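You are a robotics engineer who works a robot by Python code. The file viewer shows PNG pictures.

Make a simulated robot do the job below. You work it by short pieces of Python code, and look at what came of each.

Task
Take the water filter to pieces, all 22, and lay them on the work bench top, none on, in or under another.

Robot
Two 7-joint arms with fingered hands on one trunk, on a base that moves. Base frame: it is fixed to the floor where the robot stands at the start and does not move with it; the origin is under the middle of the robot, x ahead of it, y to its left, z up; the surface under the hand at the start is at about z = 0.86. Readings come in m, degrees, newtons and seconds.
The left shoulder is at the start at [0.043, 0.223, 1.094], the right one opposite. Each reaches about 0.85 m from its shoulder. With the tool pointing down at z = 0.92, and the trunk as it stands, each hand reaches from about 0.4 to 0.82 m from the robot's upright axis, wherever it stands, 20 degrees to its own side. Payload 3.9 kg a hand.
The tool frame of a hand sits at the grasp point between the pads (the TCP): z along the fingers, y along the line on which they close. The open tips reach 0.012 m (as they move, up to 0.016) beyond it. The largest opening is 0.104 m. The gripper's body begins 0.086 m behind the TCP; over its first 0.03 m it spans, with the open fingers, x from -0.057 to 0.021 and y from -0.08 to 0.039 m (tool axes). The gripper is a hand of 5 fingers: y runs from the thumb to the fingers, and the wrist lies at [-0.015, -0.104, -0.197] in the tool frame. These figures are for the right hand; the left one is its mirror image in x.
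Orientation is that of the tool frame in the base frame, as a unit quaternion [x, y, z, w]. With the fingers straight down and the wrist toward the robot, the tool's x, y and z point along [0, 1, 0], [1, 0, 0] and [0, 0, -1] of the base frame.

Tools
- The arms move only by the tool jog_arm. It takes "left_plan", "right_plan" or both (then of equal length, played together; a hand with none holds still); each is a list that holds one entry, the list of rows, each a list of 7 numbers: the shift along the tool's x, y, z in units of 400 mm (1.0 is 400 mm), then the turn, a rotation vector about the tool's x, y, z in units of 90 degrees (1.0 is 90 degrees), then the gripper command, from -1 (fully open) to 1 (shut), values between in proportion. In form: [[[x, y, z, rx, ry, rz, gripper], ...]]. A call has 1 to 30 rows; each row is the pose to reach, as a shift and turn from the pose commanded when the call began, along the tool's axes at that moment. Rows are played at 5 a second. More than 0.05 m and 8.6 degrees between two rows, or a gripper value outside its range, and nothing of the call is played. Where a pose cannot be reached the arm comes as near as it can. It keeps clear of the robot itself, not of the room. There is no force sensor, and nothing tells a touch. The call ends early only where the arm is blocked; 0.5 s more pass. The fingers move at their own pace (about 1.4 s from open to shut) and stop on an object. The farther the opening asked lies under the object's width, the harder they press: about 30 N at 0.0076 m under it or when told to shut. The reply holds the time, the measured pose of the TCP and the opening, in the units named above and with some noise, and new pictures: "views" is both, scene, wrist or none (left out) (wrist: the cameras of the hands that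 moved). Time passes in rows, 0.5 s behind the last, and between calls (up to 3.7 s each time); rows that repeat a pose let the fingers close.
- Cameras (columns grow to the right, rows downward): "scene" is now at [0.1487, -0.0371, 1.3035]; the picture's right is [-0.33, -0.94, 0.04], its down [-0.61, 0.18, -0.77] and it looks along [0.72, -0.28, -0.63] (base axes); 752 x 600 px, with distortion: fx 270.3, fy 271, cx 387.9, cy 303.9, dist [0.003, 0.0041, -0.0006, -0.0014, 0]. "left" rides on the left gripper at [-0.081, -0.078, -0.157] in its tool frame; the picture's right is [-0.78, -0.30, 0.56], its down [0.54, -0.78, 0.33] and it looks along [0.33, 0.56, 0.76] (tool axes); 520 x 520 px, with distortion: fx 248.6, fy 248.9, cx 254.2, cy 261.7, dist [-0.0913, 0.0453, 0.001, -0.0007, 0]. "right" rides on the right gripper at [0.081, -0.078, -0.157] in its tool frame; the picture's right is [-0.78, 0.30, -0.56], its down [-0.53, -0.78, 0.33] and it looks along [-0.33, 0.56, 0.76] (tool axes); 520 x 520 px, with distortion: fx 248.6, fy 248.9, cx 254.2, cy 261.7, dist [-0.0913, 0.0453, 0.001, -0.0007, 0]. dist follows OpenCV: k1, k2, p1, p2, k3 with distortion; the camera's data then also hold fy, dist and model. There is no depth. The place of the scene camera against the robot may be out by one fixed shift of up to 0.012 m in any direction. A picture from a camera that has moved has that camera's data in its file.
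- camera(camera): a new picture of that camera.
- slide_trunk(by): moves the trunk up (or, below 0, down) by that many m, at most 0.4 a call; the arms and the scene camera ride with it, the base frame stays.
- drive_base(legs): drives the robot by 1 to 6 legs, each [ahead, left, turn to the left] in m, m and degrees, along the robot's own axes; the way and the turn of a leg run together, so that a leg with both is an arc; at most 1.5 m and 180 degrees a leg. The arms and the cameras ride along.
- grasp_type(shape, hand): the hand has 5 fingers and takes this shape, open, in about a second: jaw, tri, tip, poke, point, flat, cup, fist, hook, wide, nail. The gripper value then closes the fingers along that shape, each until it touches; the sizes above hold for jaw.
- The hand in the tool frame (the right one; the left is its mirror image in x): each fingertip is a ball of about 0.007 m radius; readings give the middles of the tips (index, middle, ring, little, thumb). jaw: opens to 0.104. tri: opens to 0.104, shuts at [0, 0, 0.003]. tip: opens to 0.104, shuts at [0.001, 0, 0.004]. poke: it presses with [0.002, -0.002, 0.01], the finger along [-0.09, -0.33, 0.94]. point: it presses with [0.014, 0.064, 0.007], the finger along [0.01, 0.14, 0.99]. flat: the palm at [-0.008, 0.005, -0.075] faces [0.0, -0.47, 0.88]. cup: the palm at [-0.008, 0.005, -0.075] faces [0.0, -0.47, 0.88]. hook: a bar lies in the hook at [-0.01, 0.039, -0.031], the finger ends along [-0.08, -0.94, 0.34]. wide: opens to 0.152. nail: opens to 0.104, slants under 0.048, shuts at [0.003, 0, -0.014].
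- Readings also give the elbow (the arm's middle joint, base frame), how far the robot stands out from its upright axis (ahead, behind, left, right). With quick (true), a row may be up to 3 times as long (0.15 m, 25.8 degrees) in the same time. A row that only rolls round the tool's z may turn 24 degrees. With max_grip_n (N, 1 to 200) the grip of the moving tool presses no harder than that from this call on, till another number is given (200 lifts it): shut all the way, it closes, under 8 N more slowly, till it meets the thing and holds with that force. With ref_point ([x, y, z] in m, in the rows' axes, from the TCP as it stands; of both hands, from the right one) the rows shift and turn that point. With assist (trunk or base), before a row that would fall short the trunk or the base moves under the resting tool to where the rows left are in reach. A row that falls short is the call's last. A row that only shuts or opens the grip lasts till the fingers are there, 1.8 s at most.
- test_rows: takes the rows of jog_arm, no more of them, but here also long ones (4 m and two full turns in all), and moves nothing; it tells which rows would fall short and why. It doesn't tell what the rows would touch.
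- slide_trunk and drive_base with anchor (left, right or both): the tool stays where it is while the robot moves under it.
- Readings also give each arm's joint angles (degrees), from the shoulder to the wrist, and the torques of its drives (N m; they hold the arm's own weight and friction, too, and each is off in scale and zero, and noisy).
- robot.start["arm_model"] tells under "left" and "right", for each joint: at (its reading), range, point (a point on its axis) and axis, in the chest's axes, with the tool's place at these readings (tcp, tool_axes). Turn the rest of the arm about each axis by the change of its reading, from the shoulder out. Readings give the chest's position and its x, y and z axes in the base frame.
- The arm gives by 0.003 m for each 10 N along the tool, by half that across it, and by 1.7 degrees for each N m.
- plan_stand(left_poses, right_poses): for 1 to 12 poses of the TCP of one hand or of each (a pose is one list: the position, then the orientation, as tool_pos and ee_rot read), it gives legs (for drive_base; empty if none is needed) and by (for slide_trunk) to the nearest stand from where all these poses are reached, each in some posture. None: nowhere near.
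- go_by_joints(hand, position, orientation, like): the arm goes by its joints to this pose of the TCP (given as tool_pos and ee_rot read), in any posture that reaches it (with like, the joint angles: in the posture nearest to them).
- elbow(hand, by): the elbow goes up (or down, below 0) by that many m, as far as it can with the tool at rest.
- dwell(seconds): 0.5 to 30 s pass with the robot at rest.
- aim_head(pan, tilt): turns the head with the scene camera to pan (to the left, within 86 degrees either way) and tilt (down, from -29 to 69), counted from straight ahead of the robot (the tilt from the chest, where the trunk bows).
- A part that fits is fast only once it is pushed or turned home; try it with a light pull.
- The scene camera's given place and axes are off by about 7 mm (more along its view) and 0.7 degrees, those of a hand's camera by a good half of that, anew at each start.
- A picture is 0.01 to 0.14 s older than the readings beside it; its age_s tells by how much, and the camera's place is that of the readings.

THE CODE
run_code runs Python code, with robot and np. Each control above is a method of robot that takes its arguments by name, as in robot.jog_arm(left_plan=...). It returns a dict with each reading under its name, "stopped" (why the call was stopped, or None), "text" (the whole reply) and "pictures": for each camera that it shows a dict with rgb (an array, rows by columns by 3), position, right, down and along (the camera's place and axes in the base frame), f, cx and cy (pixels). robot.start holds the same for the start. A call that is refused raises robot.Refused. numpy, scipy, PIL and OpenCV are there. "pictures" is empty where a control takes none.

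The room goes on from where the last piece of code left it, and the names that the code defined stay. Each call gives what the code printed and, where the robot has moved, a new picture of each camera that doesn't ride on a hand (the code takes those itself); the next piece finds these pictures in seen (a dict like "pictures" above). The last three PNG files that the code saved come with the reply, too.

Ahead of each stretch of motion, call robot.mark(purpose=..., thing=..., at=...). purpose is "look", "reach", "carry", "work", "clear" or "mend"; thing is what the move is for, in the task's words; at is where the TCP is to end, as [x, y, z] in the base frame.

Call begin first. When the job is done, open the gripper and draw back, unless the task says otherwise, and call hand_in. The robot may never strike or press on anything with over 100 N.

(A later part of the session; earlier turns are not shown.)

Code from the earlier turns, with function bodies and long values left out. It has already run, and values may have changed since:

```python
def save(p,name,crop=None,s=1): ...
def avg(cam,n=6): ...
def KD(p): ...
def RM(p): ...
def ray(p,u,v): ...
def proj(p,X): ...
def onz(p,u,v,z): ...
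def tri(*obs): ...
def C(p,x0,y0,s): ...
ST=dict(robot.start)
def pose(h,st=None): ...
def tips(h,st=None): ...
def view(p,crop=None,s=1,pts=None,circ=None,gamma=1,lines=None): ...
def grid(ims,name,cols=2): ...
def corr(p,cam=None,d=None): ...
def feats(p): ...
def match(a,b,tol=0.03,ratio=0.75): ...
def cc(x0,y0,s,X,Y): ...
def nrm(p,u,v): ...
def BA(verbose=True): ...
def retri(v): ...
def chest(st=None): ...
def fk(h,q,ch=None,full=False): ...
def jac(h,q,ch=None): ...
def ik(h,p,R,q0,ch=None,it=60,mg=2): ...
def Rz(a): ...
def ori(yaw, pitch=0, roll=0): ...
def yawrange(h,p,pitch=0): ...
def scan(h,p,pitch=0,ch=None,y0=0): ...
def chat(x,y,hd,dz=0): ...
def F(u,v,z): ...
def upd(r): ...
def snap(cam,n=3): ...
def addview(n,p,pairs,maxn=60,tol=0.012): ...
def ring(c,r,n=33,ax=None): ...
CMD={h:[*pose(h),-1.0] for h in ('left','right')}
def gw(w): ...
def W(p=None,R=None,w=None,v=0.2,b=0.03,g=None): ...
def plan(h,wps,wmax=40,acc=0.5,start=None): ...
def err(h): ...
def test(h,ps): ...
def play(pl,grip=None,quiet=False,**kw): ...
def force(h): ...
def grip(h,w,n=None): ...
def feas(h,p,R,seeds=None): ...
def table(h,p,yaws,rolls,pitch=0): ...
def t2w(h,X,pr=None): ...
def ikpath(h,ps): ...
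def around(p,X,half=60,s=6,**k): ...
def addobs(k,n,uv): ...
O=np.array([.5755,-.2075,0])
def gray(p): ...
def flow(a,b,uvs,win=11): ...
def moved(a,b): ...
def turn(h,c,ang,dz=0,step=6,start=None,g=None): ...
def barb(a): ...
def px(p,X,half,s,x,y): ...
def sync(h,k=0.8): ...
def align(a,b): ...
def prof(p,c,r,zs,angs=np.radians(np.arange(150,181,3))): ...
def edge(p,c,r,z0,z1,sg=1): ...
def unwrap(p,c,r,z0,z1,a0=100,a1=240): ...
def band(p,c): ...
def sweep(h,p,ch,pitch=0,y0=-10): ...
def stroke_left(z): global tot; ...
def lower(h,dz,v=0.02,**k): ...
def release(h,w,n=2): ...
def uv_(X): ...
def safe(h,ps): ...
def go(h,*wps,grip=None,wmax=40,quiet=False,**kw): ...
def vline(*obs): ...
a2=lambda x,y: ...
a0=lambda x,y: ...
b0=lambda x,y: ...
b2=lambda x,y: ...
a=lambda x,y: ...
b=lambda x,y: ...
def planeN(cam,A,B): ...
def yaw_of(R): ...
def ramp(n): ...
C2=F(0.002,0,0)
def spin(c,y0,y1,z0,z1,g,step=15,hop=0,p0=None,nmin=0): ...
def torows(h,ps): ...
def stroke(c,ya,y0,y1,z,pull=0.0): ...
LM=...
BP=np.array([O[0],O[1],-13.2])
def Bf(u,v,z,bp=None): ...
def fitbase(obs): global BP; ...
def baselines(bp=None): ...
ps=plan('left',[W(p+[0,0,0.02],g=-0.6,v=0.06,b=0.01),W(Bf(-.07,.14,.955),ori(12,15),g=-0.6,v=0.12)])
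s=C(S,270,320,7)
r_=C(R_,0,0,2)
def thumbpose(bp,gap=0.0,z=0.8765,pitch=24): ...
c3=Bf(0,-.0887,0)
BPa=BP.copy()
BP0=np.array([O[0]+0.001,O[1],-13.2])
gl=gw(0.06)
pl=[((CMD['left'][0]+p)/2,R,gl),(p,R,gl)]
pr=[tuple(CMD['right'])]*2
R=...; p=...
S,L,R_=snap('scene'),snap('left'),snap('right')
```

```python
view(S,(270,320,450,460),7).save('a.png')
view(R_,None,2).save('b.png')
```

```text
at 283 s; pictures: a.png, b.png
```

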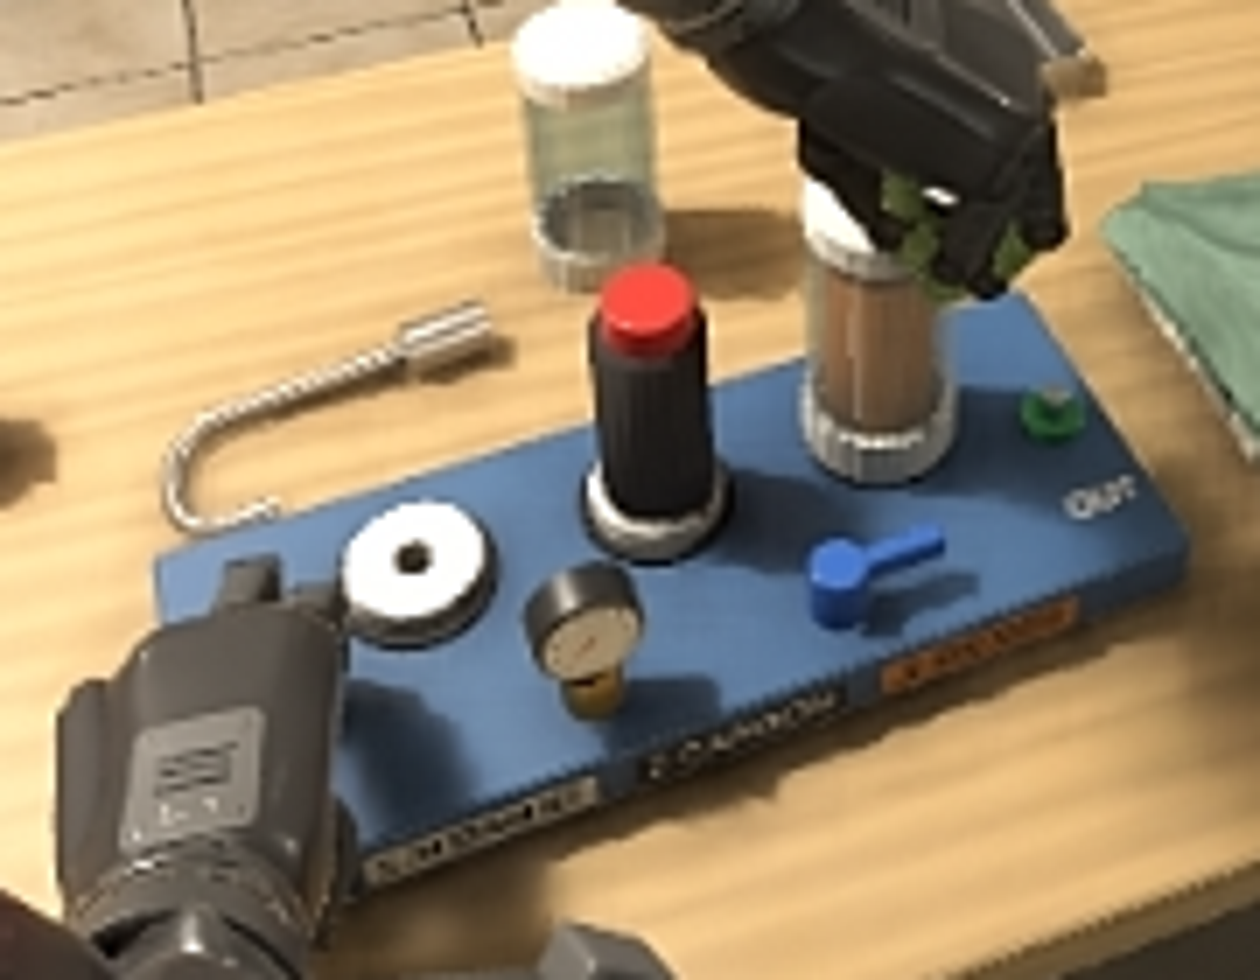

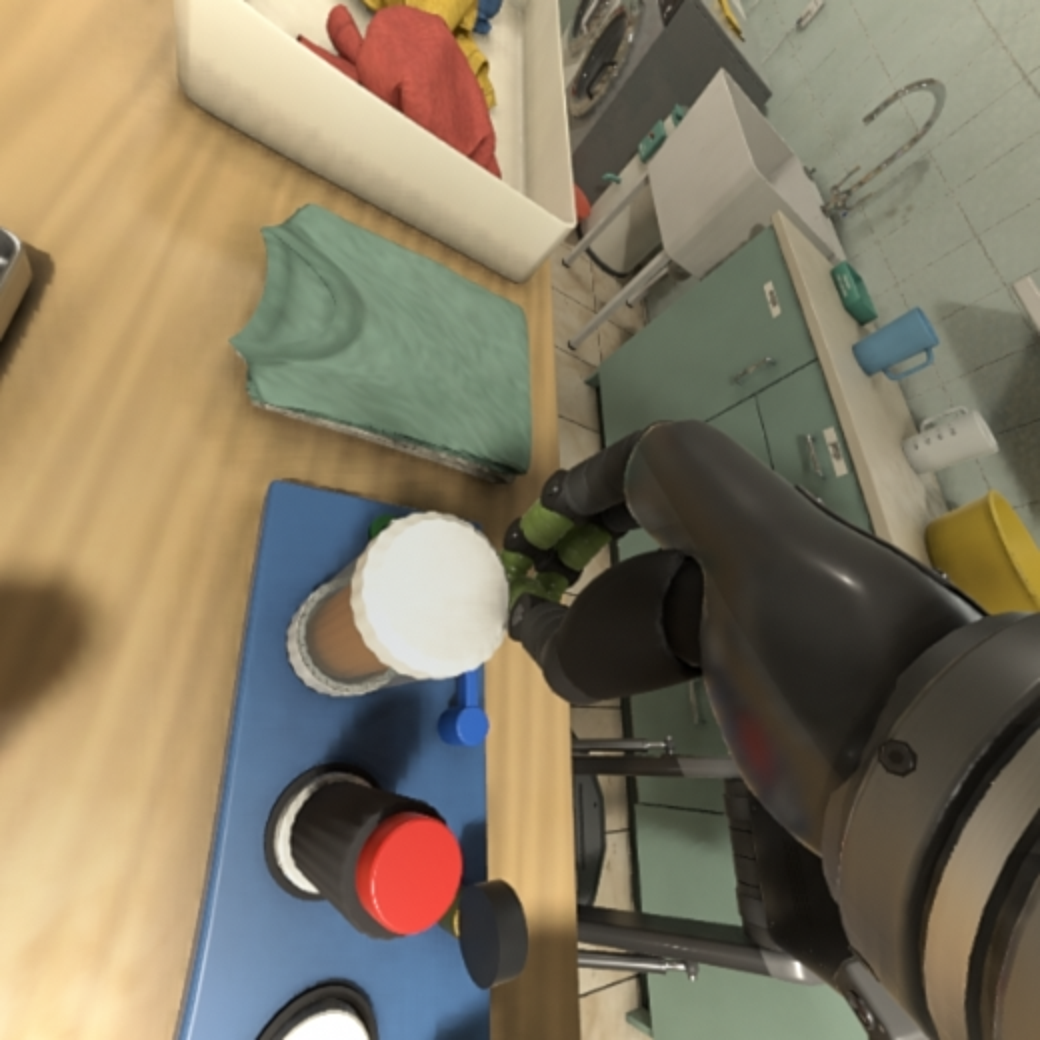

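```python
s=C(S,270,320,7); r_=C(R_,0,0,2)
fitbase([('boss1',s(413,557)),('red2',s(648,299)),('valve',s(838,563)),('OUT',s(1102,497)),('stubO',s(1055,397)),('FR',s(1186,541)),('BL',s(158,557)),('BR',s(1015,294)),('cap3',r_(436,592)),('red2',r_(411,873)),('BR',r_(272,481)),('valve',r_(466,727))])
S=snap('scene'); R_=snap('right'); L_=snap('left')
pts=[Bf(*v) for v in LM.values()]
view(S,(200,250,520,520),4,pts=pts,lines=baselines()).save('a.png')
grid([view(R_,None,1.8,pts=pts,lines=baselines()),view(L_,None,1.8,pts=pts,gamma=2)],'b.png',2)
print(pose('right'),pose('left'),tips('right'),tips('left'))
```

```text
base [ 0.598  -0.2106 -7.3501] [0.023 0.002 0.   ] res [0.8 1.4 1.2 1.1 1.8 1.  1.9 1.5 5.  1.8 2.  1.1]
(array([ 0.5538, -0.2935,  1.0072]), array([[ 0.8659, -0.5003, -0.0063],
       [-0.5003, -0.8659, -0.0004],
       [-0.0053,  0.0035, -1.    ]])) (array([ 0.5461, -0.0641,  0.894 ]), array([[ 0.2896,  0.8767,  0.3842],
       [ 0.9571, -0.2608, -0.1263],
       [-0.0106,  0.4043, -0.9146]])) [[ 0.5538 -0.306   1.004 ]
 [ 0.5417 -0.2942  1.0074]
 [ 0.5348 -0.2774  1.0735]
 [ 0.5258 -0.2701  1.0788]
 [ 0.5515 -0.2965  1.0122]] [[ 0.5779 -0.082   0.906 ]
 [ 0.5832 -0.0659  0.9049]
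 [ 0.5268 -0.0315  0.9415]
 [ 0.5249 -0.0188  0.9463]
 [ 0.5195 -0.0538  0.8779]]
at 283 s; pictures: a.png, b.png
```

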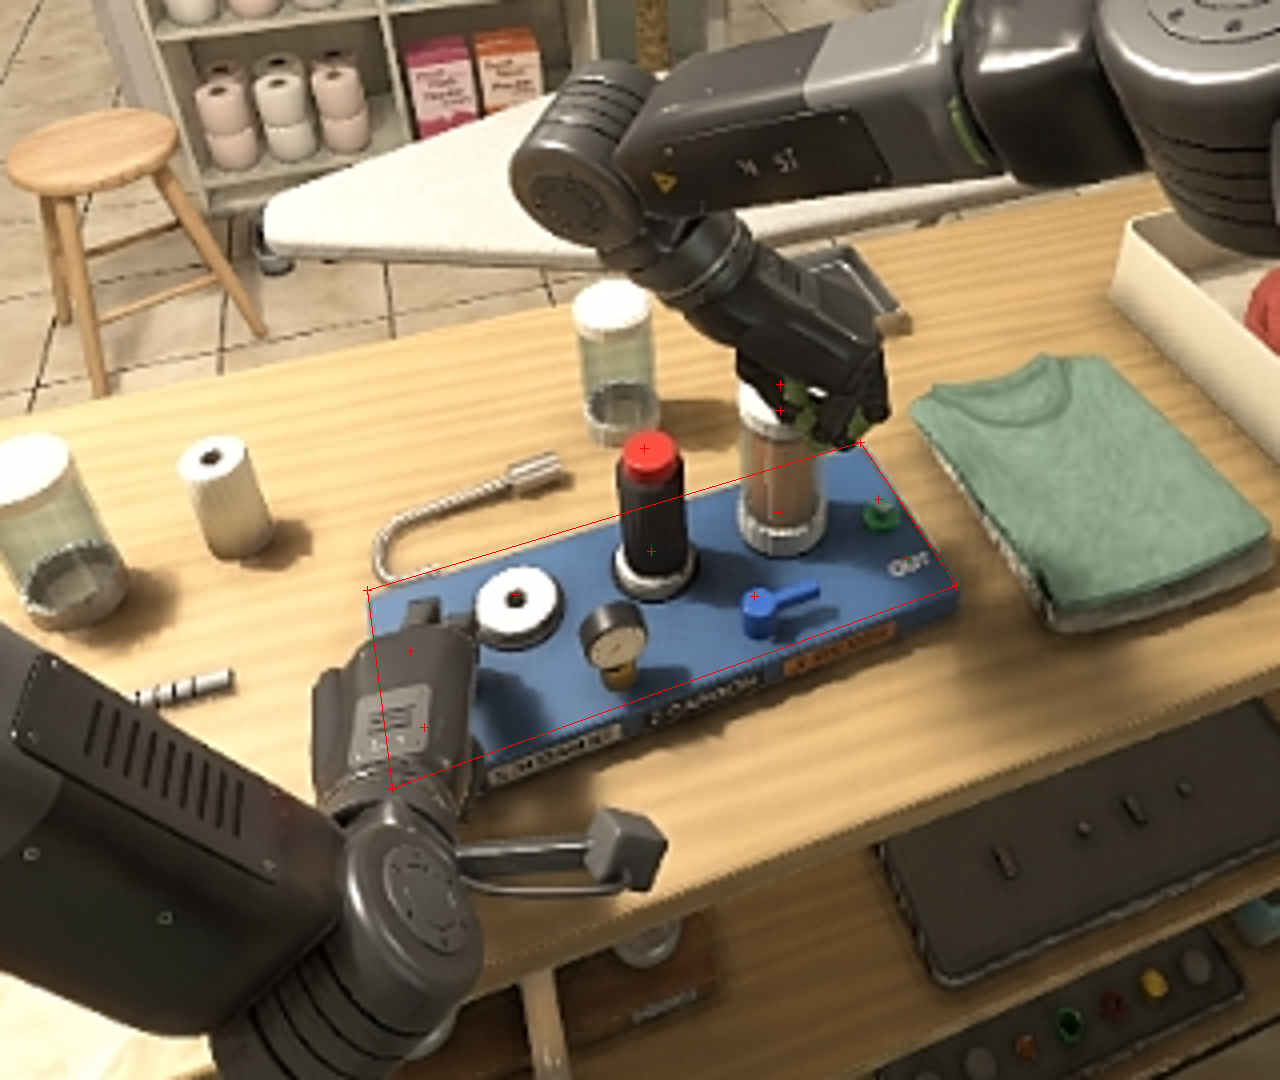

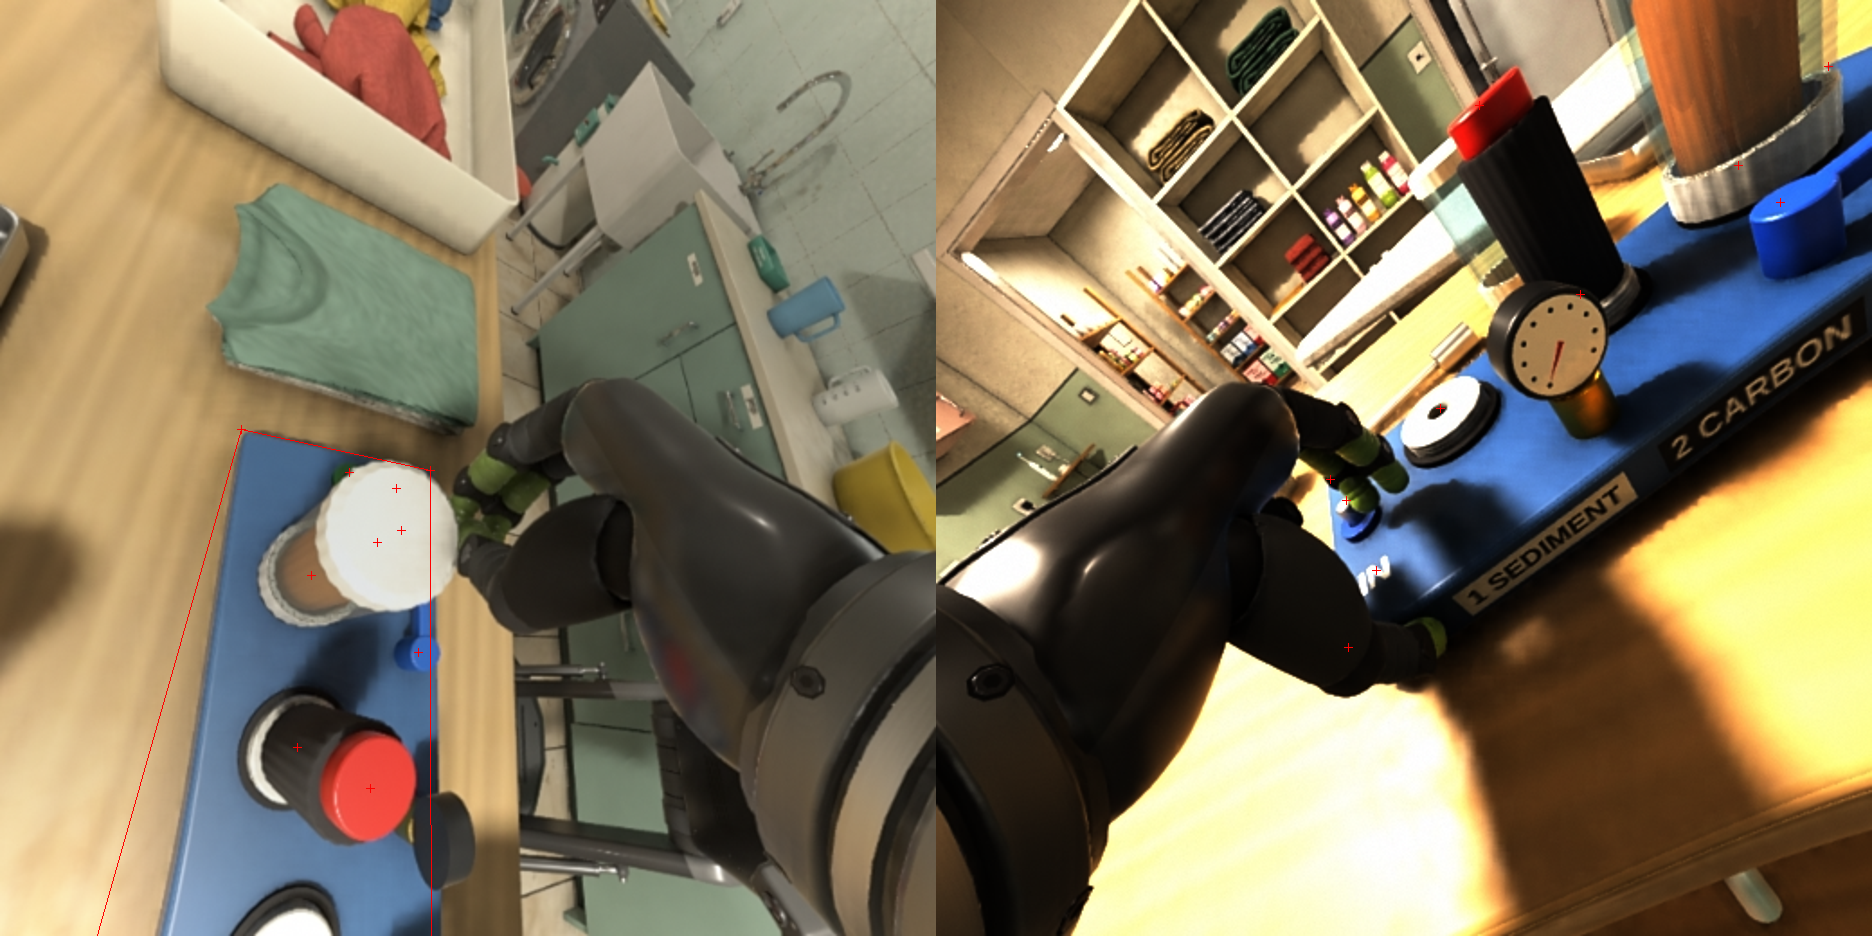

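```python
c3=Bf(0,-0.0887,0)+[0.002,0,0]
robot.mark(purpose='reach',thing='third filter housing',at=[float(c3[0]),float(c3[1]),1.008])
print(err('right'),force('right'),err('left'),force('left'))
p=CMD['right'][0]
go('right',W(pose('right')[0]+[-0.003,0,0.03],ori(-125),v=0.1,b=0.012,g=0.8),W(np.r_[c3[:2],1.042],ori(-150),w=0.076,v=0.1),grip=22)
R2=snap('right'); S2=snap('scene')
cap=[ring(np.r_[c3[:2],1.016],0.029)]
grid([around(R2,np.r_[c3[:2],1.016],90,5,lines=cap),around(S2,np.r_[c3[:2],0.97],60,7.5,lines=cap+[ring(np.r_[c3[:2],0.889],0.032)])],'a.png',2)
view(R2,None,1.8,pts=[Bf(*v) for v in LM.values()]).save('b.png')
```

```text
(array([-2.4453,  0.3564, -1.8   ]), array([-0.0217,  0.3617, -0.0178])) [-22.1716  -1.2162  44.9642   2.7243  -7.0006   3.2151] (array([-0.8348,  0.1363, -0.2899]), array([-0.5348,  0.3205,  0.3661])) [ 9.0118  8.9215 59.833   5.1395  7.9417 -3.384 ]
t285.1 right n=6 pos [ 0.5885 -0.2985  1.0408] err mm [-0.2  0.1 -1.2] deg [ 0.3 -0.  -0.2] w 0.0802 F [-72.5   1.2  43.5   1.4 -17.3   5.1]
at 285 s; pictures: scene, a.png, b.png
```

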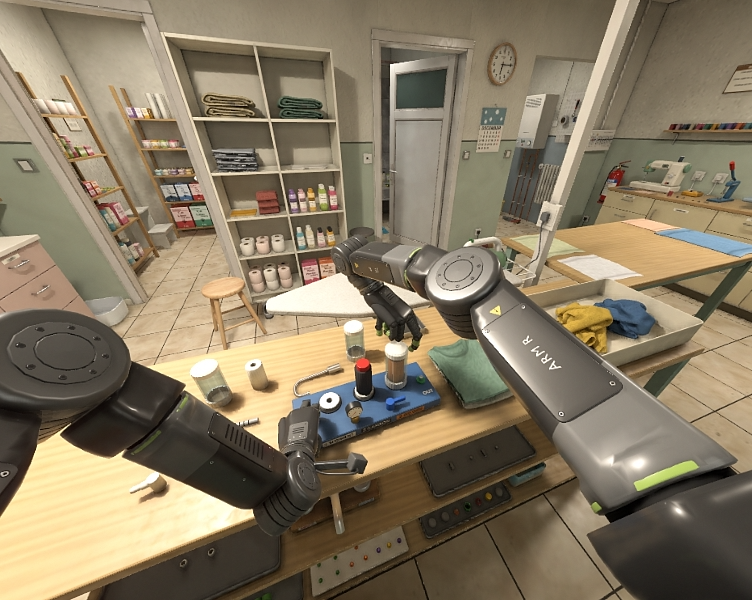

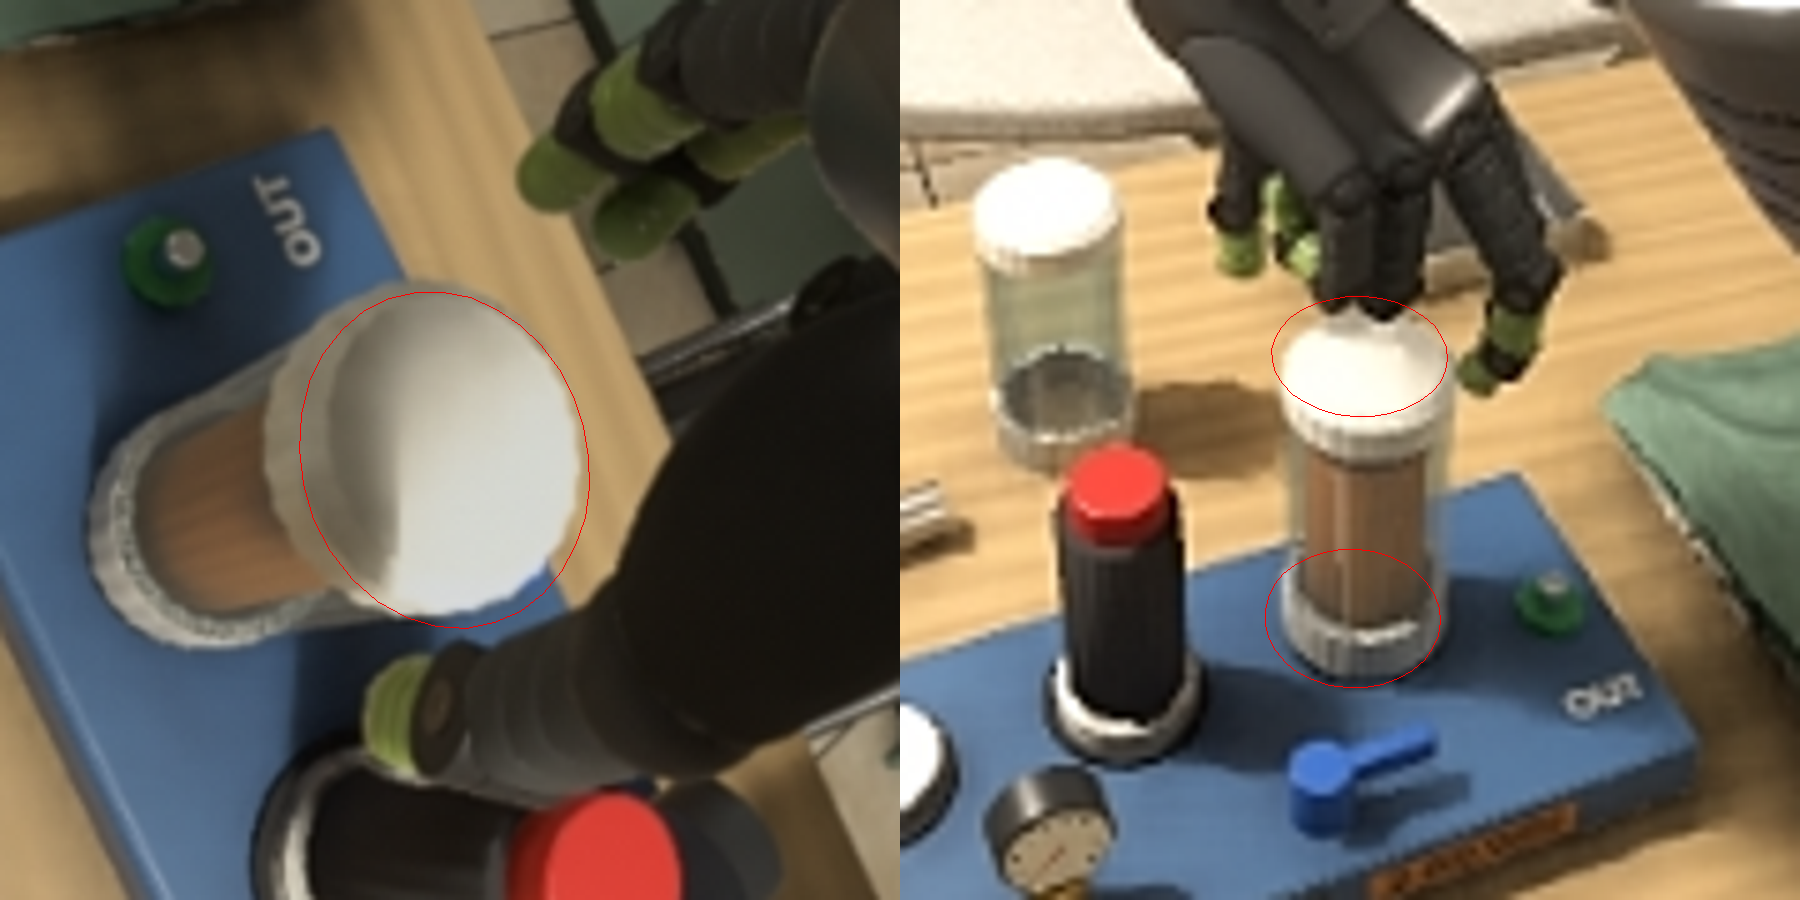

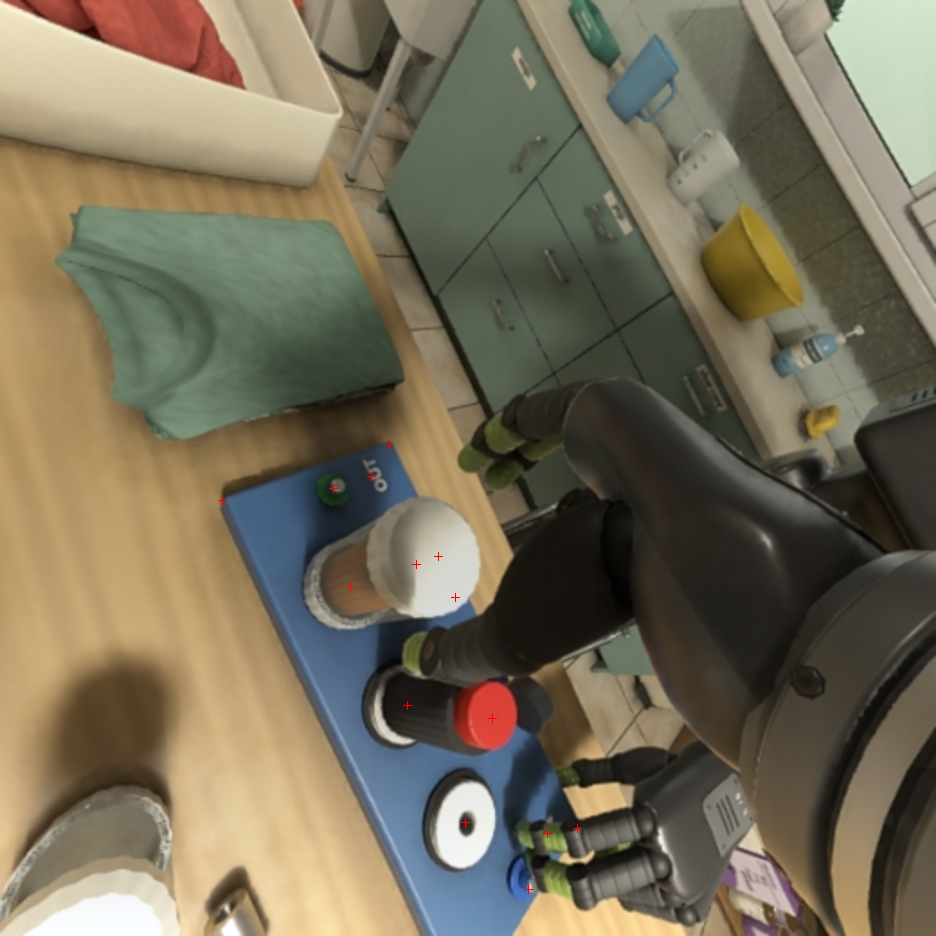

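```python
X=np.r_[c3[:2],1.016]
o1=px(R2,X,90,5,436,448); o2=px(S2,np.r_[c3[:2],0.97],60,7.5,467,367)
print(tri(o1,o2,r_(436,592)), onz(*o1,1.016), onz(*o2,1.016), onz(*r_(436,592),1.016), c3)
q=C(R2,0,0,1.8)
fitbase([('boss1',s(413,557)),('red2',s(648,299)),('valve',s(838,563)),('OUT',s(1102,497)),('stubO',s(1055,397)),('FR',s(1186,541)),('BL',s(158,557)),('BR',s(1015,294)),('cap3',r_(436,592)),('red2',r_(411,873)),('BR',r_(272,481)),('valve',r_(466,727)),('cap3',o1),('boss1',q(467,823)),('red2',q(491,714)),('stubO',q(338,486)),('BR',q(222,497)),('FR',q(390,442))])
print(Bf(0,-0.0887,0))
```

```text
(array([ 0.5875, -0.3001,  1.0102]), [0.0003, 0.0008, 0.0009]) [ 0.5912 -0.3013  1.016 ] [ 0.5823 -0.2976  1.016 ] [ 0.5906 -0.2979  1.016 ] [ 0.5887 -0.2986  0.    ]
base [ 0.5981 -0.2113 -7.4107] [0.023 0.001 0.   ] res [1.  1.2 1.3 1.2 1.8 1.1 2.1 1.5 5.  0.7 2.6 1.7 4.9 1.2 2.2 2.7 1.5 1.2]
[ 0.5866 -0.2992  0.    ]
at 285 s; pictures: none, as the robot has not moved
```

```python
c3=np.array([0.5878,-0.2998,0]); z=1.005
p0=CMD['right'][0]; g=gw(0.075)
ps=[(np.r_[p0[:2]+(c3[:2]-p0[:2])*t,1.042-0.031*t],ori(-150-a),g) for t,a in [(0.25,5),(0.65,13),(1.0,21)]]
ps+=spin(c3,-171,-285,1.011,z,g,step=20)
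print(test('right',ps))
play({'right':safe('right',ps)})
robot.mark(purpose='work',thing='third filter housing',at=[0.5878,-0.2998,1.011])
grip('right',0.0,22)
print(tips('right'))
play({'right':safe('right',spin(c3,-285,8,z,z+0.002*293/360,1.0))})
S2=snap('scene'); R2=snap('right')
grid([view(S2,(270,300,470,470),4.5,lines=baselines(),pts=[Bf(*v) for v in LM.values()]),view(R2,None,1.6)],'a.png',2)
```

```text
right hand would fall short: row 3, 4, 5, 6, 7, 8 (row 3: joint 3, 6 at its end (1 is at the shoulder); short by 0.006 m and 4.0 degrees; another posture of the arm reaches the last pose; with assist the robot looks for a place from which the rows are in reach)
right fingertips at the last pose, as now bent (base frame): [[0.59, -0.254, 1.001], [0.607, -0.258, 1.001], [0.609, -0.313, 1.061], [0.62, -0.317, 1.067], [0.575, -0.344, 1.0]]
Traceback (most recent call last):
  File "code91", line 7, in <module>
    play({'right':safe('right',ps)})
                  ~~~~^^^^^^^^^^^^
  File "code60", line 4, in safe
    if not t.startswith('every row'): raise RuntimeError(t)
                                      ^^^^^^^^^^^^^^^^^^^^^
RuntimeError: right hand would fall short: row 3, 4, 5, 6, 7, 8 (row 3: joint 3, 6 at its end (1 is at the shoulder); short by 0.006 m and 4.0 degrees; another posture of the arm reaches the last pose; with assist the robot looks for a place from which the rows are in reach)
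right fingertips at the last pose, as now bent (base frame): [[0.59, -0.254, 1.001], [0.607, -0.258, 1.001], [0.609, -0.313, 1.061], [0.62, -0.317, 1.067], [0.575, -0.344, 1.0]]
at 285 s; pictures: scene
```

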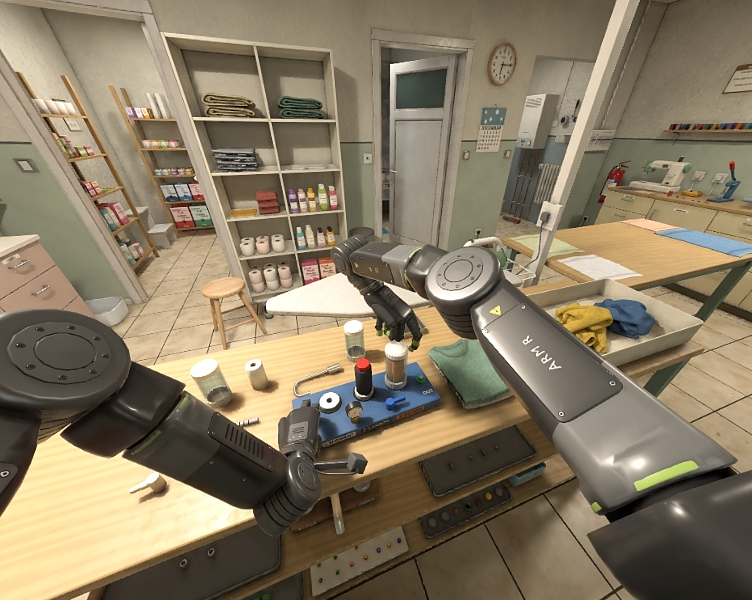

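```python
ch=chest(); print(ch)
def sweep2(h,p,ch,y0,q0):
    q0,e=ik(h,np.array(p),ori(y0),q0,ch,it=200); out=[]
    for sg in (-1,1):
        q=q0;y=y0
        while abs(y-y0)<330:
            q,e=ik(h,np.array(p),ori(y+sg*5),q,ch,it=60,mg=1)
            if e>1e-3: break
            y+=sg*5
        out.append(y)
    return out
for dz in (0,0.03,0.06):
  for dx in (0,0.03,0.06):
    print(dz,dx,[sweep2('right',[*c3[:2],1.008],(ch[0]+Rz(-10)@np.array([dx,dy,dz]),ch[1]),-120,ST['right_joint angles']) for dy in (-0.05,0,0.05)])
```

```text
(array([0.0562, 0.0161, 1.2605]), array([[ 0.9847,  0.1742,  0.0039],
       [-0.1742,  0.9847, -0.0012],
       [-0.0041,  0.0005,  1.    ]]))
0 0 [[-150, 25], [-160, 20], [-165, 15]]
0 0.03 [[-325, 30], [-330, 25], [-335, 20]]
0 0.06 [[-320, 35], [-325, 25], [-330, 20]]
0.03 0 [[-150, 25], [-155, 20], [-160, 15]]
0.03 0.03 [[-325, 30], [-330, 25], [-335, 20]]
0.03 0.06 [[-320, 35], [-325, 30], [-330, 20]]
0.06 0 [[-145, 25], [-155, 20], [-155, 15]]
0.06 0.03 [[-325, 30], [-330, 25], [-335, 20]]
0.06 0.06 [[-320, 35], [-325, 30], [-330, 25]]
at 285 s; pictures: none, as the robot has not moved
```

```python
for dz in (-0.02,-0.04,-0.06,-0.09,-0.12):
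    print(dz,[sweep2('right',[*c3[:2],1.008],(ch[0]+Rz(-10)@np.array([dx,0,dz]),ch[1]),-120,ST['right_joint angles']) for dx in (0,0.01,0.02)])
p0=CMD['right'][0]; g=gw(0.075)
for ye in (-155,-160,-165):
    ps=plan('right',[W(np.r_[c3[:2],1.005],ori(ye),w=0.075,v=0.08)])
    print(ye,test('right',ps)[:200])
ps=plan('right',[W(np.r_[c3[:2],1.005],ori(-155),w=0.075,v=0.08)])
for y1 in (10,15,20):
    print(y1,test('right',ps+spin(c3,-155,y1,1.005,1.006,1.0))[:200])
```

```text
-0.02 [[-160, 20], [-170, 20], [-330, 25]]
-0.04 [[-160, 20], [-165, 20], [-185, 25]]
-0.06 [[-155, 20], [-160, 20], [-175, 25]]
-0.09 [[-150, 20], [-155, 20], [-165, 20]]
-0.12 [[-145, 20], [-150, 20], [-155, 20]]
-155 every row is in reach
right fingertips at the last pose, as now bent (base frame): [[0.55, -0.327, 1.0], [0.543, -0.311, 1.0], [0.583, -0.274, 1.061], [0.579, -0.264, 1.067], [0.629, -0.28, 1.001]]
-160 every row is in reach
right fingertips at the last pose, as now bent (base frame): [[0.548, -0.323, 1.0], [0.542, -0.307, 1.0], [0.585, -0.274, 1.061], [0.582, -0.263, 1.067], [0.63, -0.284, 1.001]]
-165 every row is in reach
right fingertips at the last pose, as now bent (base frame): [[0.546, -0.32, 1.0], [0.542, -0.303, 1.0], [0.587, -0.274, 1.061], [0.586, -0.263, 1.067], [0.632, -0.288, 1.001]]
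10 every row is in reach
right fingertips at the last pose, as now bent (base frame): [[0.63, -0.283, 1.002], [0.633, -0.3, 1.002], [0.584, -0.326, 1.061], [0.585, -0.337, 1.067], [0.542, -0.308, 1.001]]
15 every row is in reach
right fingertips at the last pose, as now bent (base frame): [[0.628, -0.279, 1.002], [0.633, -0.296, 1.002], [0.587, -0.326, 1.061], [0.589, -0.337, 1.067], [0.543, -0.311, 1.00
20 every row is in reach
right fingertips at the last pose, as now bent (base frame): [[0.626, -0.276, 1.002], [0.632, -0.292, 1.002], [0.589, -0.326, 1.061], [0.592, -0.336, 1.067], [0.544, -0.315, 1.00
at 285 s; pictures: scene
```

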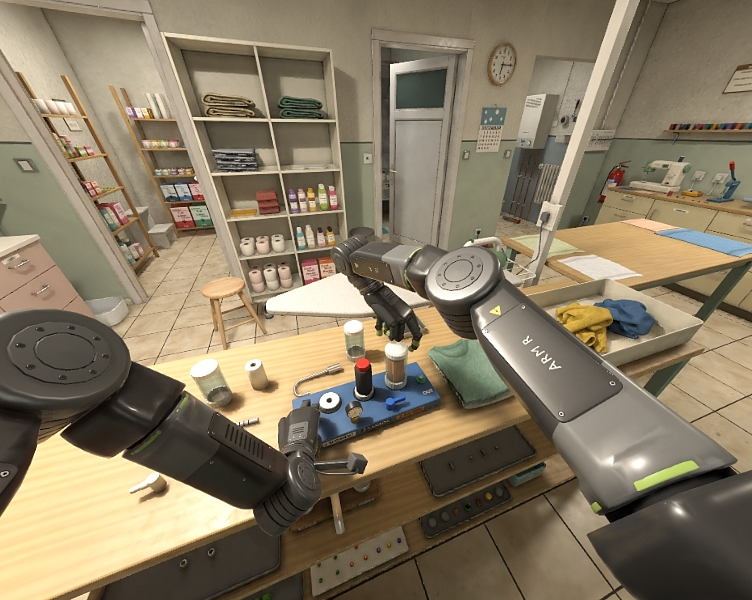

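```python
z=1.005
go('right',W(np.r_[c3[:2],z],ori(-155),w=0.075,v=0.08))
robot.mark(purpose='work',thing='third filter housing',at=[0.5878,-0.2998,1.011])
grip('right',0.0,22)
print(tips('right'))
play({'right':safe('right',spin(c3,-155,15,z,z+0.002*170/360,1.0))})
z+=0.002*170/360; TOT=170
S2=snap('scene'); R2=snap('right')
grid([view(S2,(270,300,470,470),4.5,lines=baselines(),pts=[Bf(*v) for v in LM.values()]),view(R2,None,1.6)],'a.png',2)
```

```text
t286.2 right n=3 pos [ 0.5878 -0.2998  1.0048] err mm [ 0.   0.  -0.2] deg [ 0.4  0.  -0.1] w 0.0725 F [-95.7   3.6  51.7   1.1 -22.8   6.2]
t288.0 right n=1 pos [ 0.5878 -0.3003  1.0049] err mm [ 0.  -0.5 -0.1] deg [ 0.3 -0.   0.1] w 0.0485 F [-97.2   4.7  51.9   1.4 -23.2   6.2]
[[ 0.5622 -0.3221  1.0018]
 [ 0.5537 -0.3048  1.0011]
 [ 0.5825 -0.2748  1.0652]
 [ 0.5799 -0.2641  1.0713]
 [ 0.6165 -0.2874  1.0018]]
t291.0 right n=13 pos [ 0.5849 -0.3003  1.0061] err mm [-2.9 -0.5  0.2] deg [ 0.3 -0.2  0.1] w 0.0466 F [-7.   3.8 42.1 -3.3  1.1 -1.1]
at 291 s; pictures: scene, a.png
```

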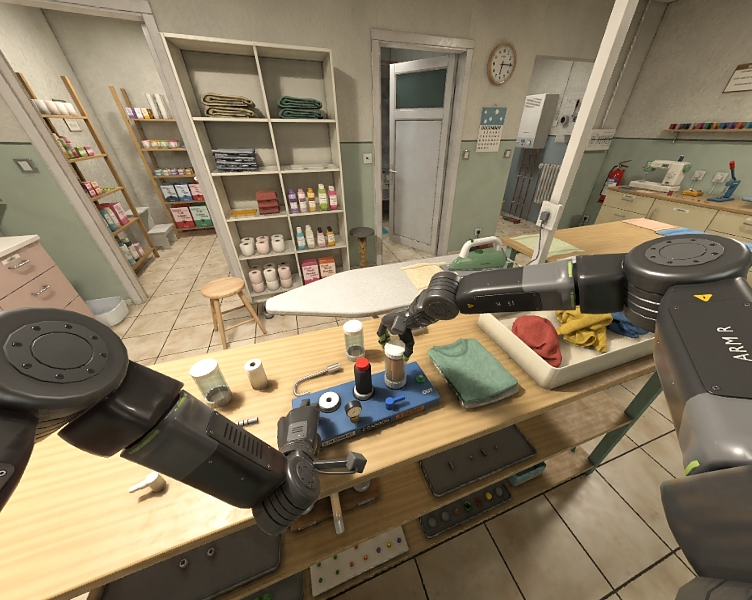

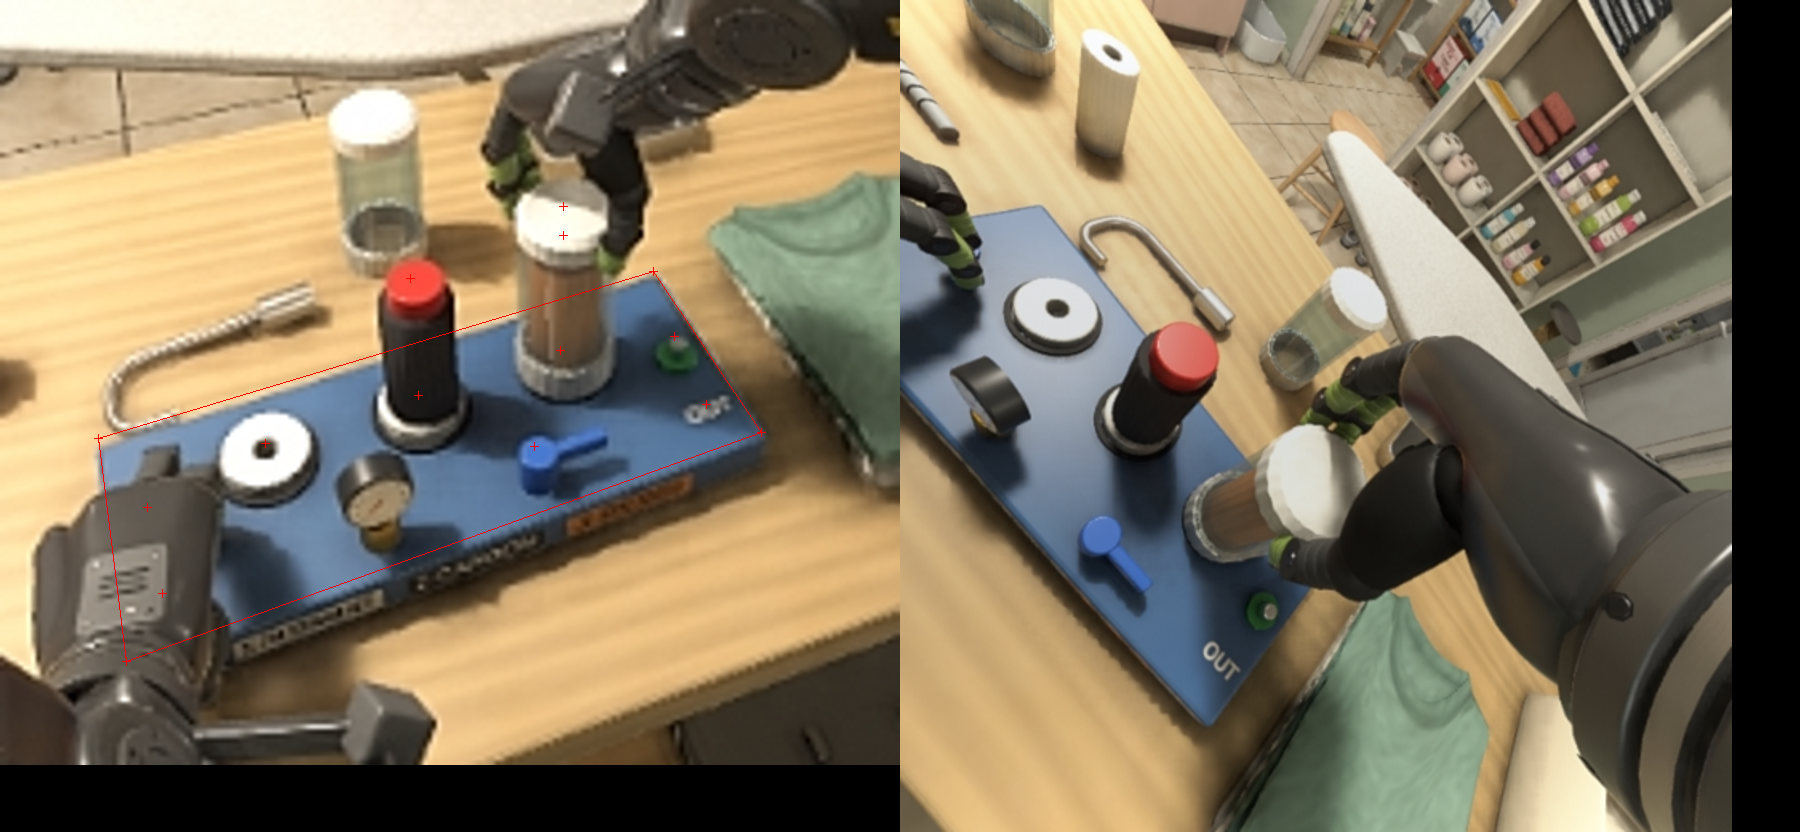

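```python
c3=np.array([0.5866,-0.300,0])
for i in range(4):
    stroke(c3,15,-155,15,z,pull=0.001)
    z+=0.002*170/360; TOT+=170
    if abs(err('right')[1][2])>1.0: print('torque'); break
print(TOT,z)
S2=snap('scene'); R2=snap('right')
grid([view(S2,(270,300,470,470),4.5,lines=baselines(),pts=[Bf(*v) for v in LM.values()]),view(R2,None,1.6)],'a.png',2)
```

```text
t296.3 right n=1 pos [ 0.5857 -0.2997  1.0043] err mm [-0.9  0.3 -1.6] deg [ 0.3 -0.  -0.3] w 0.0521 F [-47.2   1.9  46.5   1.2 -12.7   3.4]
t299.5 right n=13 pos [ 0.5867 -0.3     1.0057] err mm [ 0.1  0.  -2.2] deg [0.  0.  0.1] w 0.0466 F [-8.3  7.2 41.7 -4.   0.9 -1.7]
t305.3 right n=1 pos [ 0.5875 -0.3009  1.0054] err mm [ 0.9 -0.9 -1.5] deg [ 0.1 -0.1 -0.1] w 0.0487 F [-58.4   2.3  49.    1.5 -15.5   4.1]
t308.4 right n=13 pos [ 0.5841 -0.3018  1.0083] err mm [-2.5 -1.8 -0.5] deg [ 0.1 -0.1  0.1] w 0.0464 F [-8.   2.9 43.5 -3.2  1.1 -1. ]
t314.2 right n=1 pos [ 0.5868 -0.2999  1.0069] err mm [ 0.2  0.1 -0.9] deg [ 0.3 -0.  -0.3] w 0.0477 F [-58.4   2.   48.7   1.6 -15.2   3.9]
t317.3 right n=13 pos [ 0.5847 -0.3005  1.0098] err mm [-1.9 -0.5  0. ] deg [ 0.2  0.  -0.2] w 0.0464 F [-6.2  3.9 41.1 -3.4  1.4 -1.1]
t322.5 right n=1 pos [ 0.585  -0.2999  1.0071] err mm [-1.6  0.1 -1.7] deg [0.5 0.1 0. ] w 0.0512 F [-59.2   1.3  48.4   1.3 -15.3   3.9]
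t325.5 right n=13 pos [ 0.5854 -0.301   1.0093] err mm [-1.2 -1.  -1.4] deg [ 0.2  0.  -0.1] w 0.0465 F [-6.9  6.5 45.  -3.8  1.4 -1.3]
850 1.009722222222222
at 326 s; pictures: scene, a.png
```

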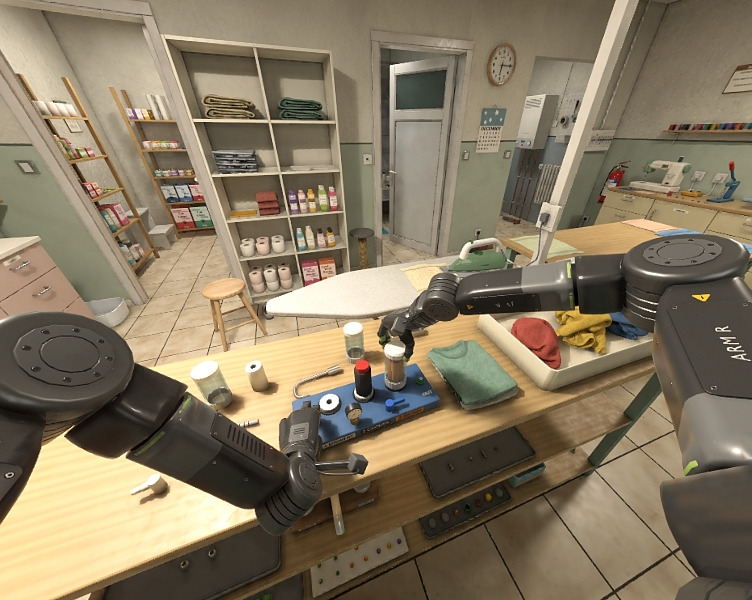

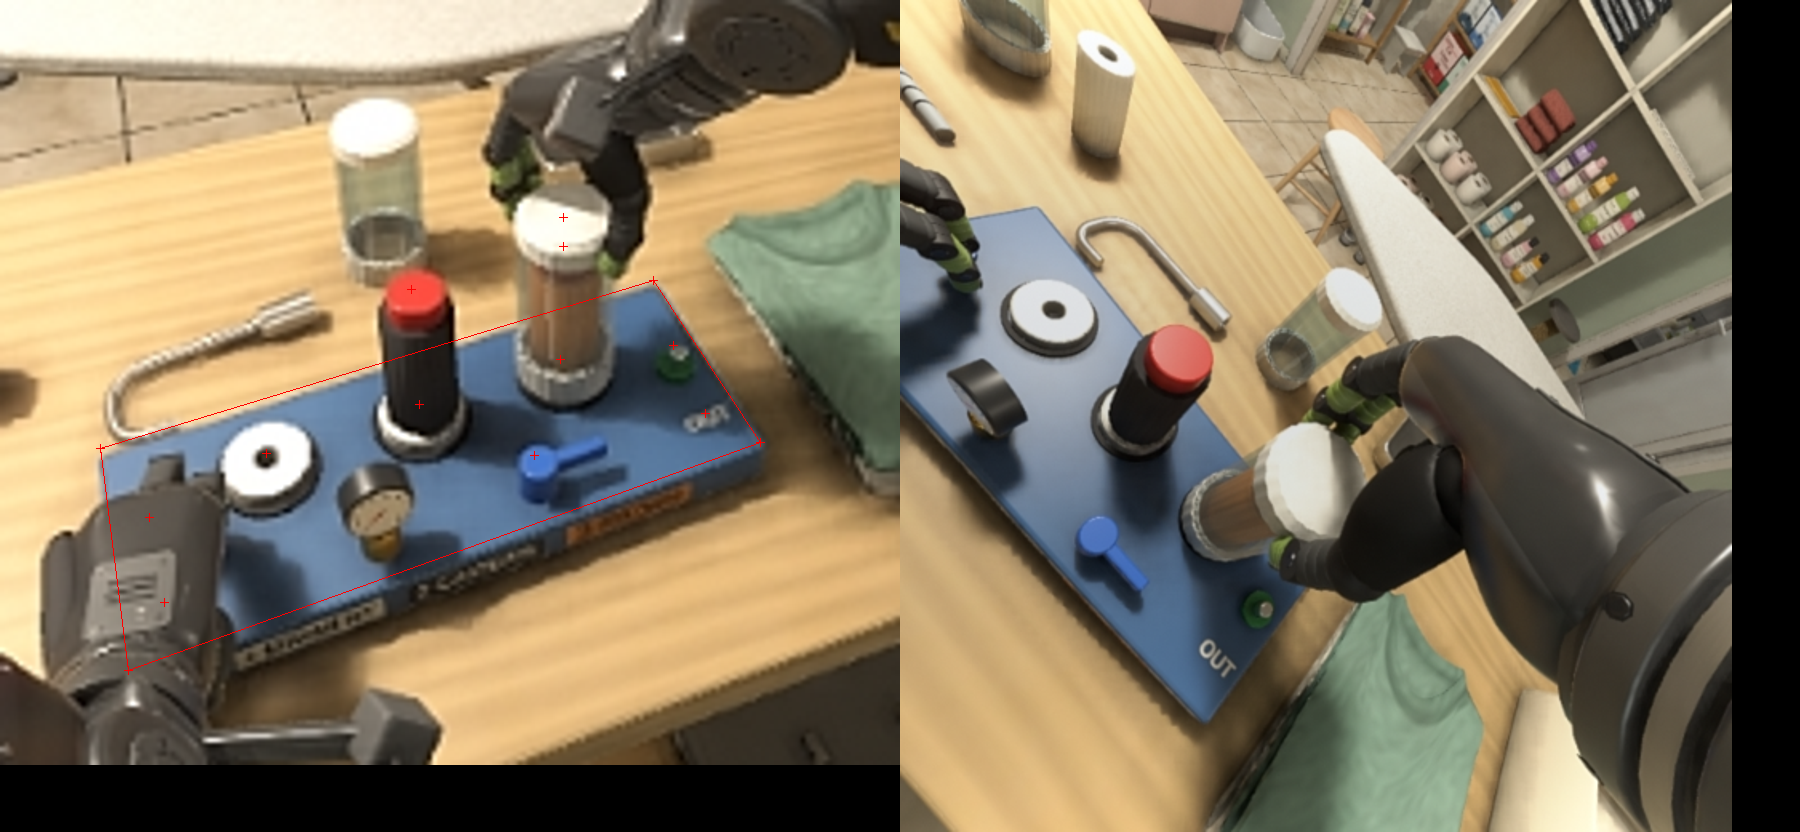

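```python
def regrip(c,ya,y0,z,N=22):
    p,R,_=CMD['right']; g=gw(0.073)
    ps=[(p,R,g)]*2+spin(c,ya,y0,p[2],z,g,step=20,hop=0.006)
    play({'right':safe('right',ps)},quiet=True); grip('right',0.0,N)
def pullturn(c,y0,y1,z,pull,step=15):
    ps=spin(c,y0,y1,z,z+0.002*(y1-y0)/360,1.0,step=step)
    ps=[(p+[0,0,min(pull,0.0014*(i+1))],R,g) for i,(p,R,g) in enumerate(ps)]
    play({'right':safe('right',ps)})
c3=np.array([0.5862,-0.3003,0])
regrip(c3,15,-155,z-0.001)
pullturn(c3,-155,15,z-0.001,0.003); z+=0.002*170/360; TOT+=170
S2=snap('scene'); R2=snap('right')
grid([view(S2,(270,300,470,470),4.5,lines=baselines(),pts=[Bf(*v) for v in LM.values()]),view(R2,None,1.6)],'a.png',2)
for uv in [(0.18,-0.085),(0.17,-0.08)]:
    print(uv,scan('right',F(*uv,0.973),y0=-40)[0],scan('right',F(*uv,1.05),y0=-40)[0])
print(scan('right',np.r_[c3[:2],1.135],y0=-40)[0])
```

```text
t332.1 right n=1 pos [ 0.5847 -0.3008  1.0088] err mm [-1.5 -0.5  0.1] deg [0.2 0.1 0.1] w 0.0459 F [-52.4   1.4  53.    1.2 -14.2   3.8]
t335.4 right n=13 pos [ 0.584  -0.3029  1.0094] err mm [-2.2 -2.6 -3.3] deg [ 0.1  0.2 -0.2] w 0.0447 F [-8.   5.1 54.8 -4.1  1.7 -1.4]
(0.18, -0.085) [[-60, 0]] [[-70, 0]]
(0.17, -0.08) [[-70, 0]] [[-70, 0]]
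[[-140, 20]]
at 335 s; pictures: scene, a.png
```

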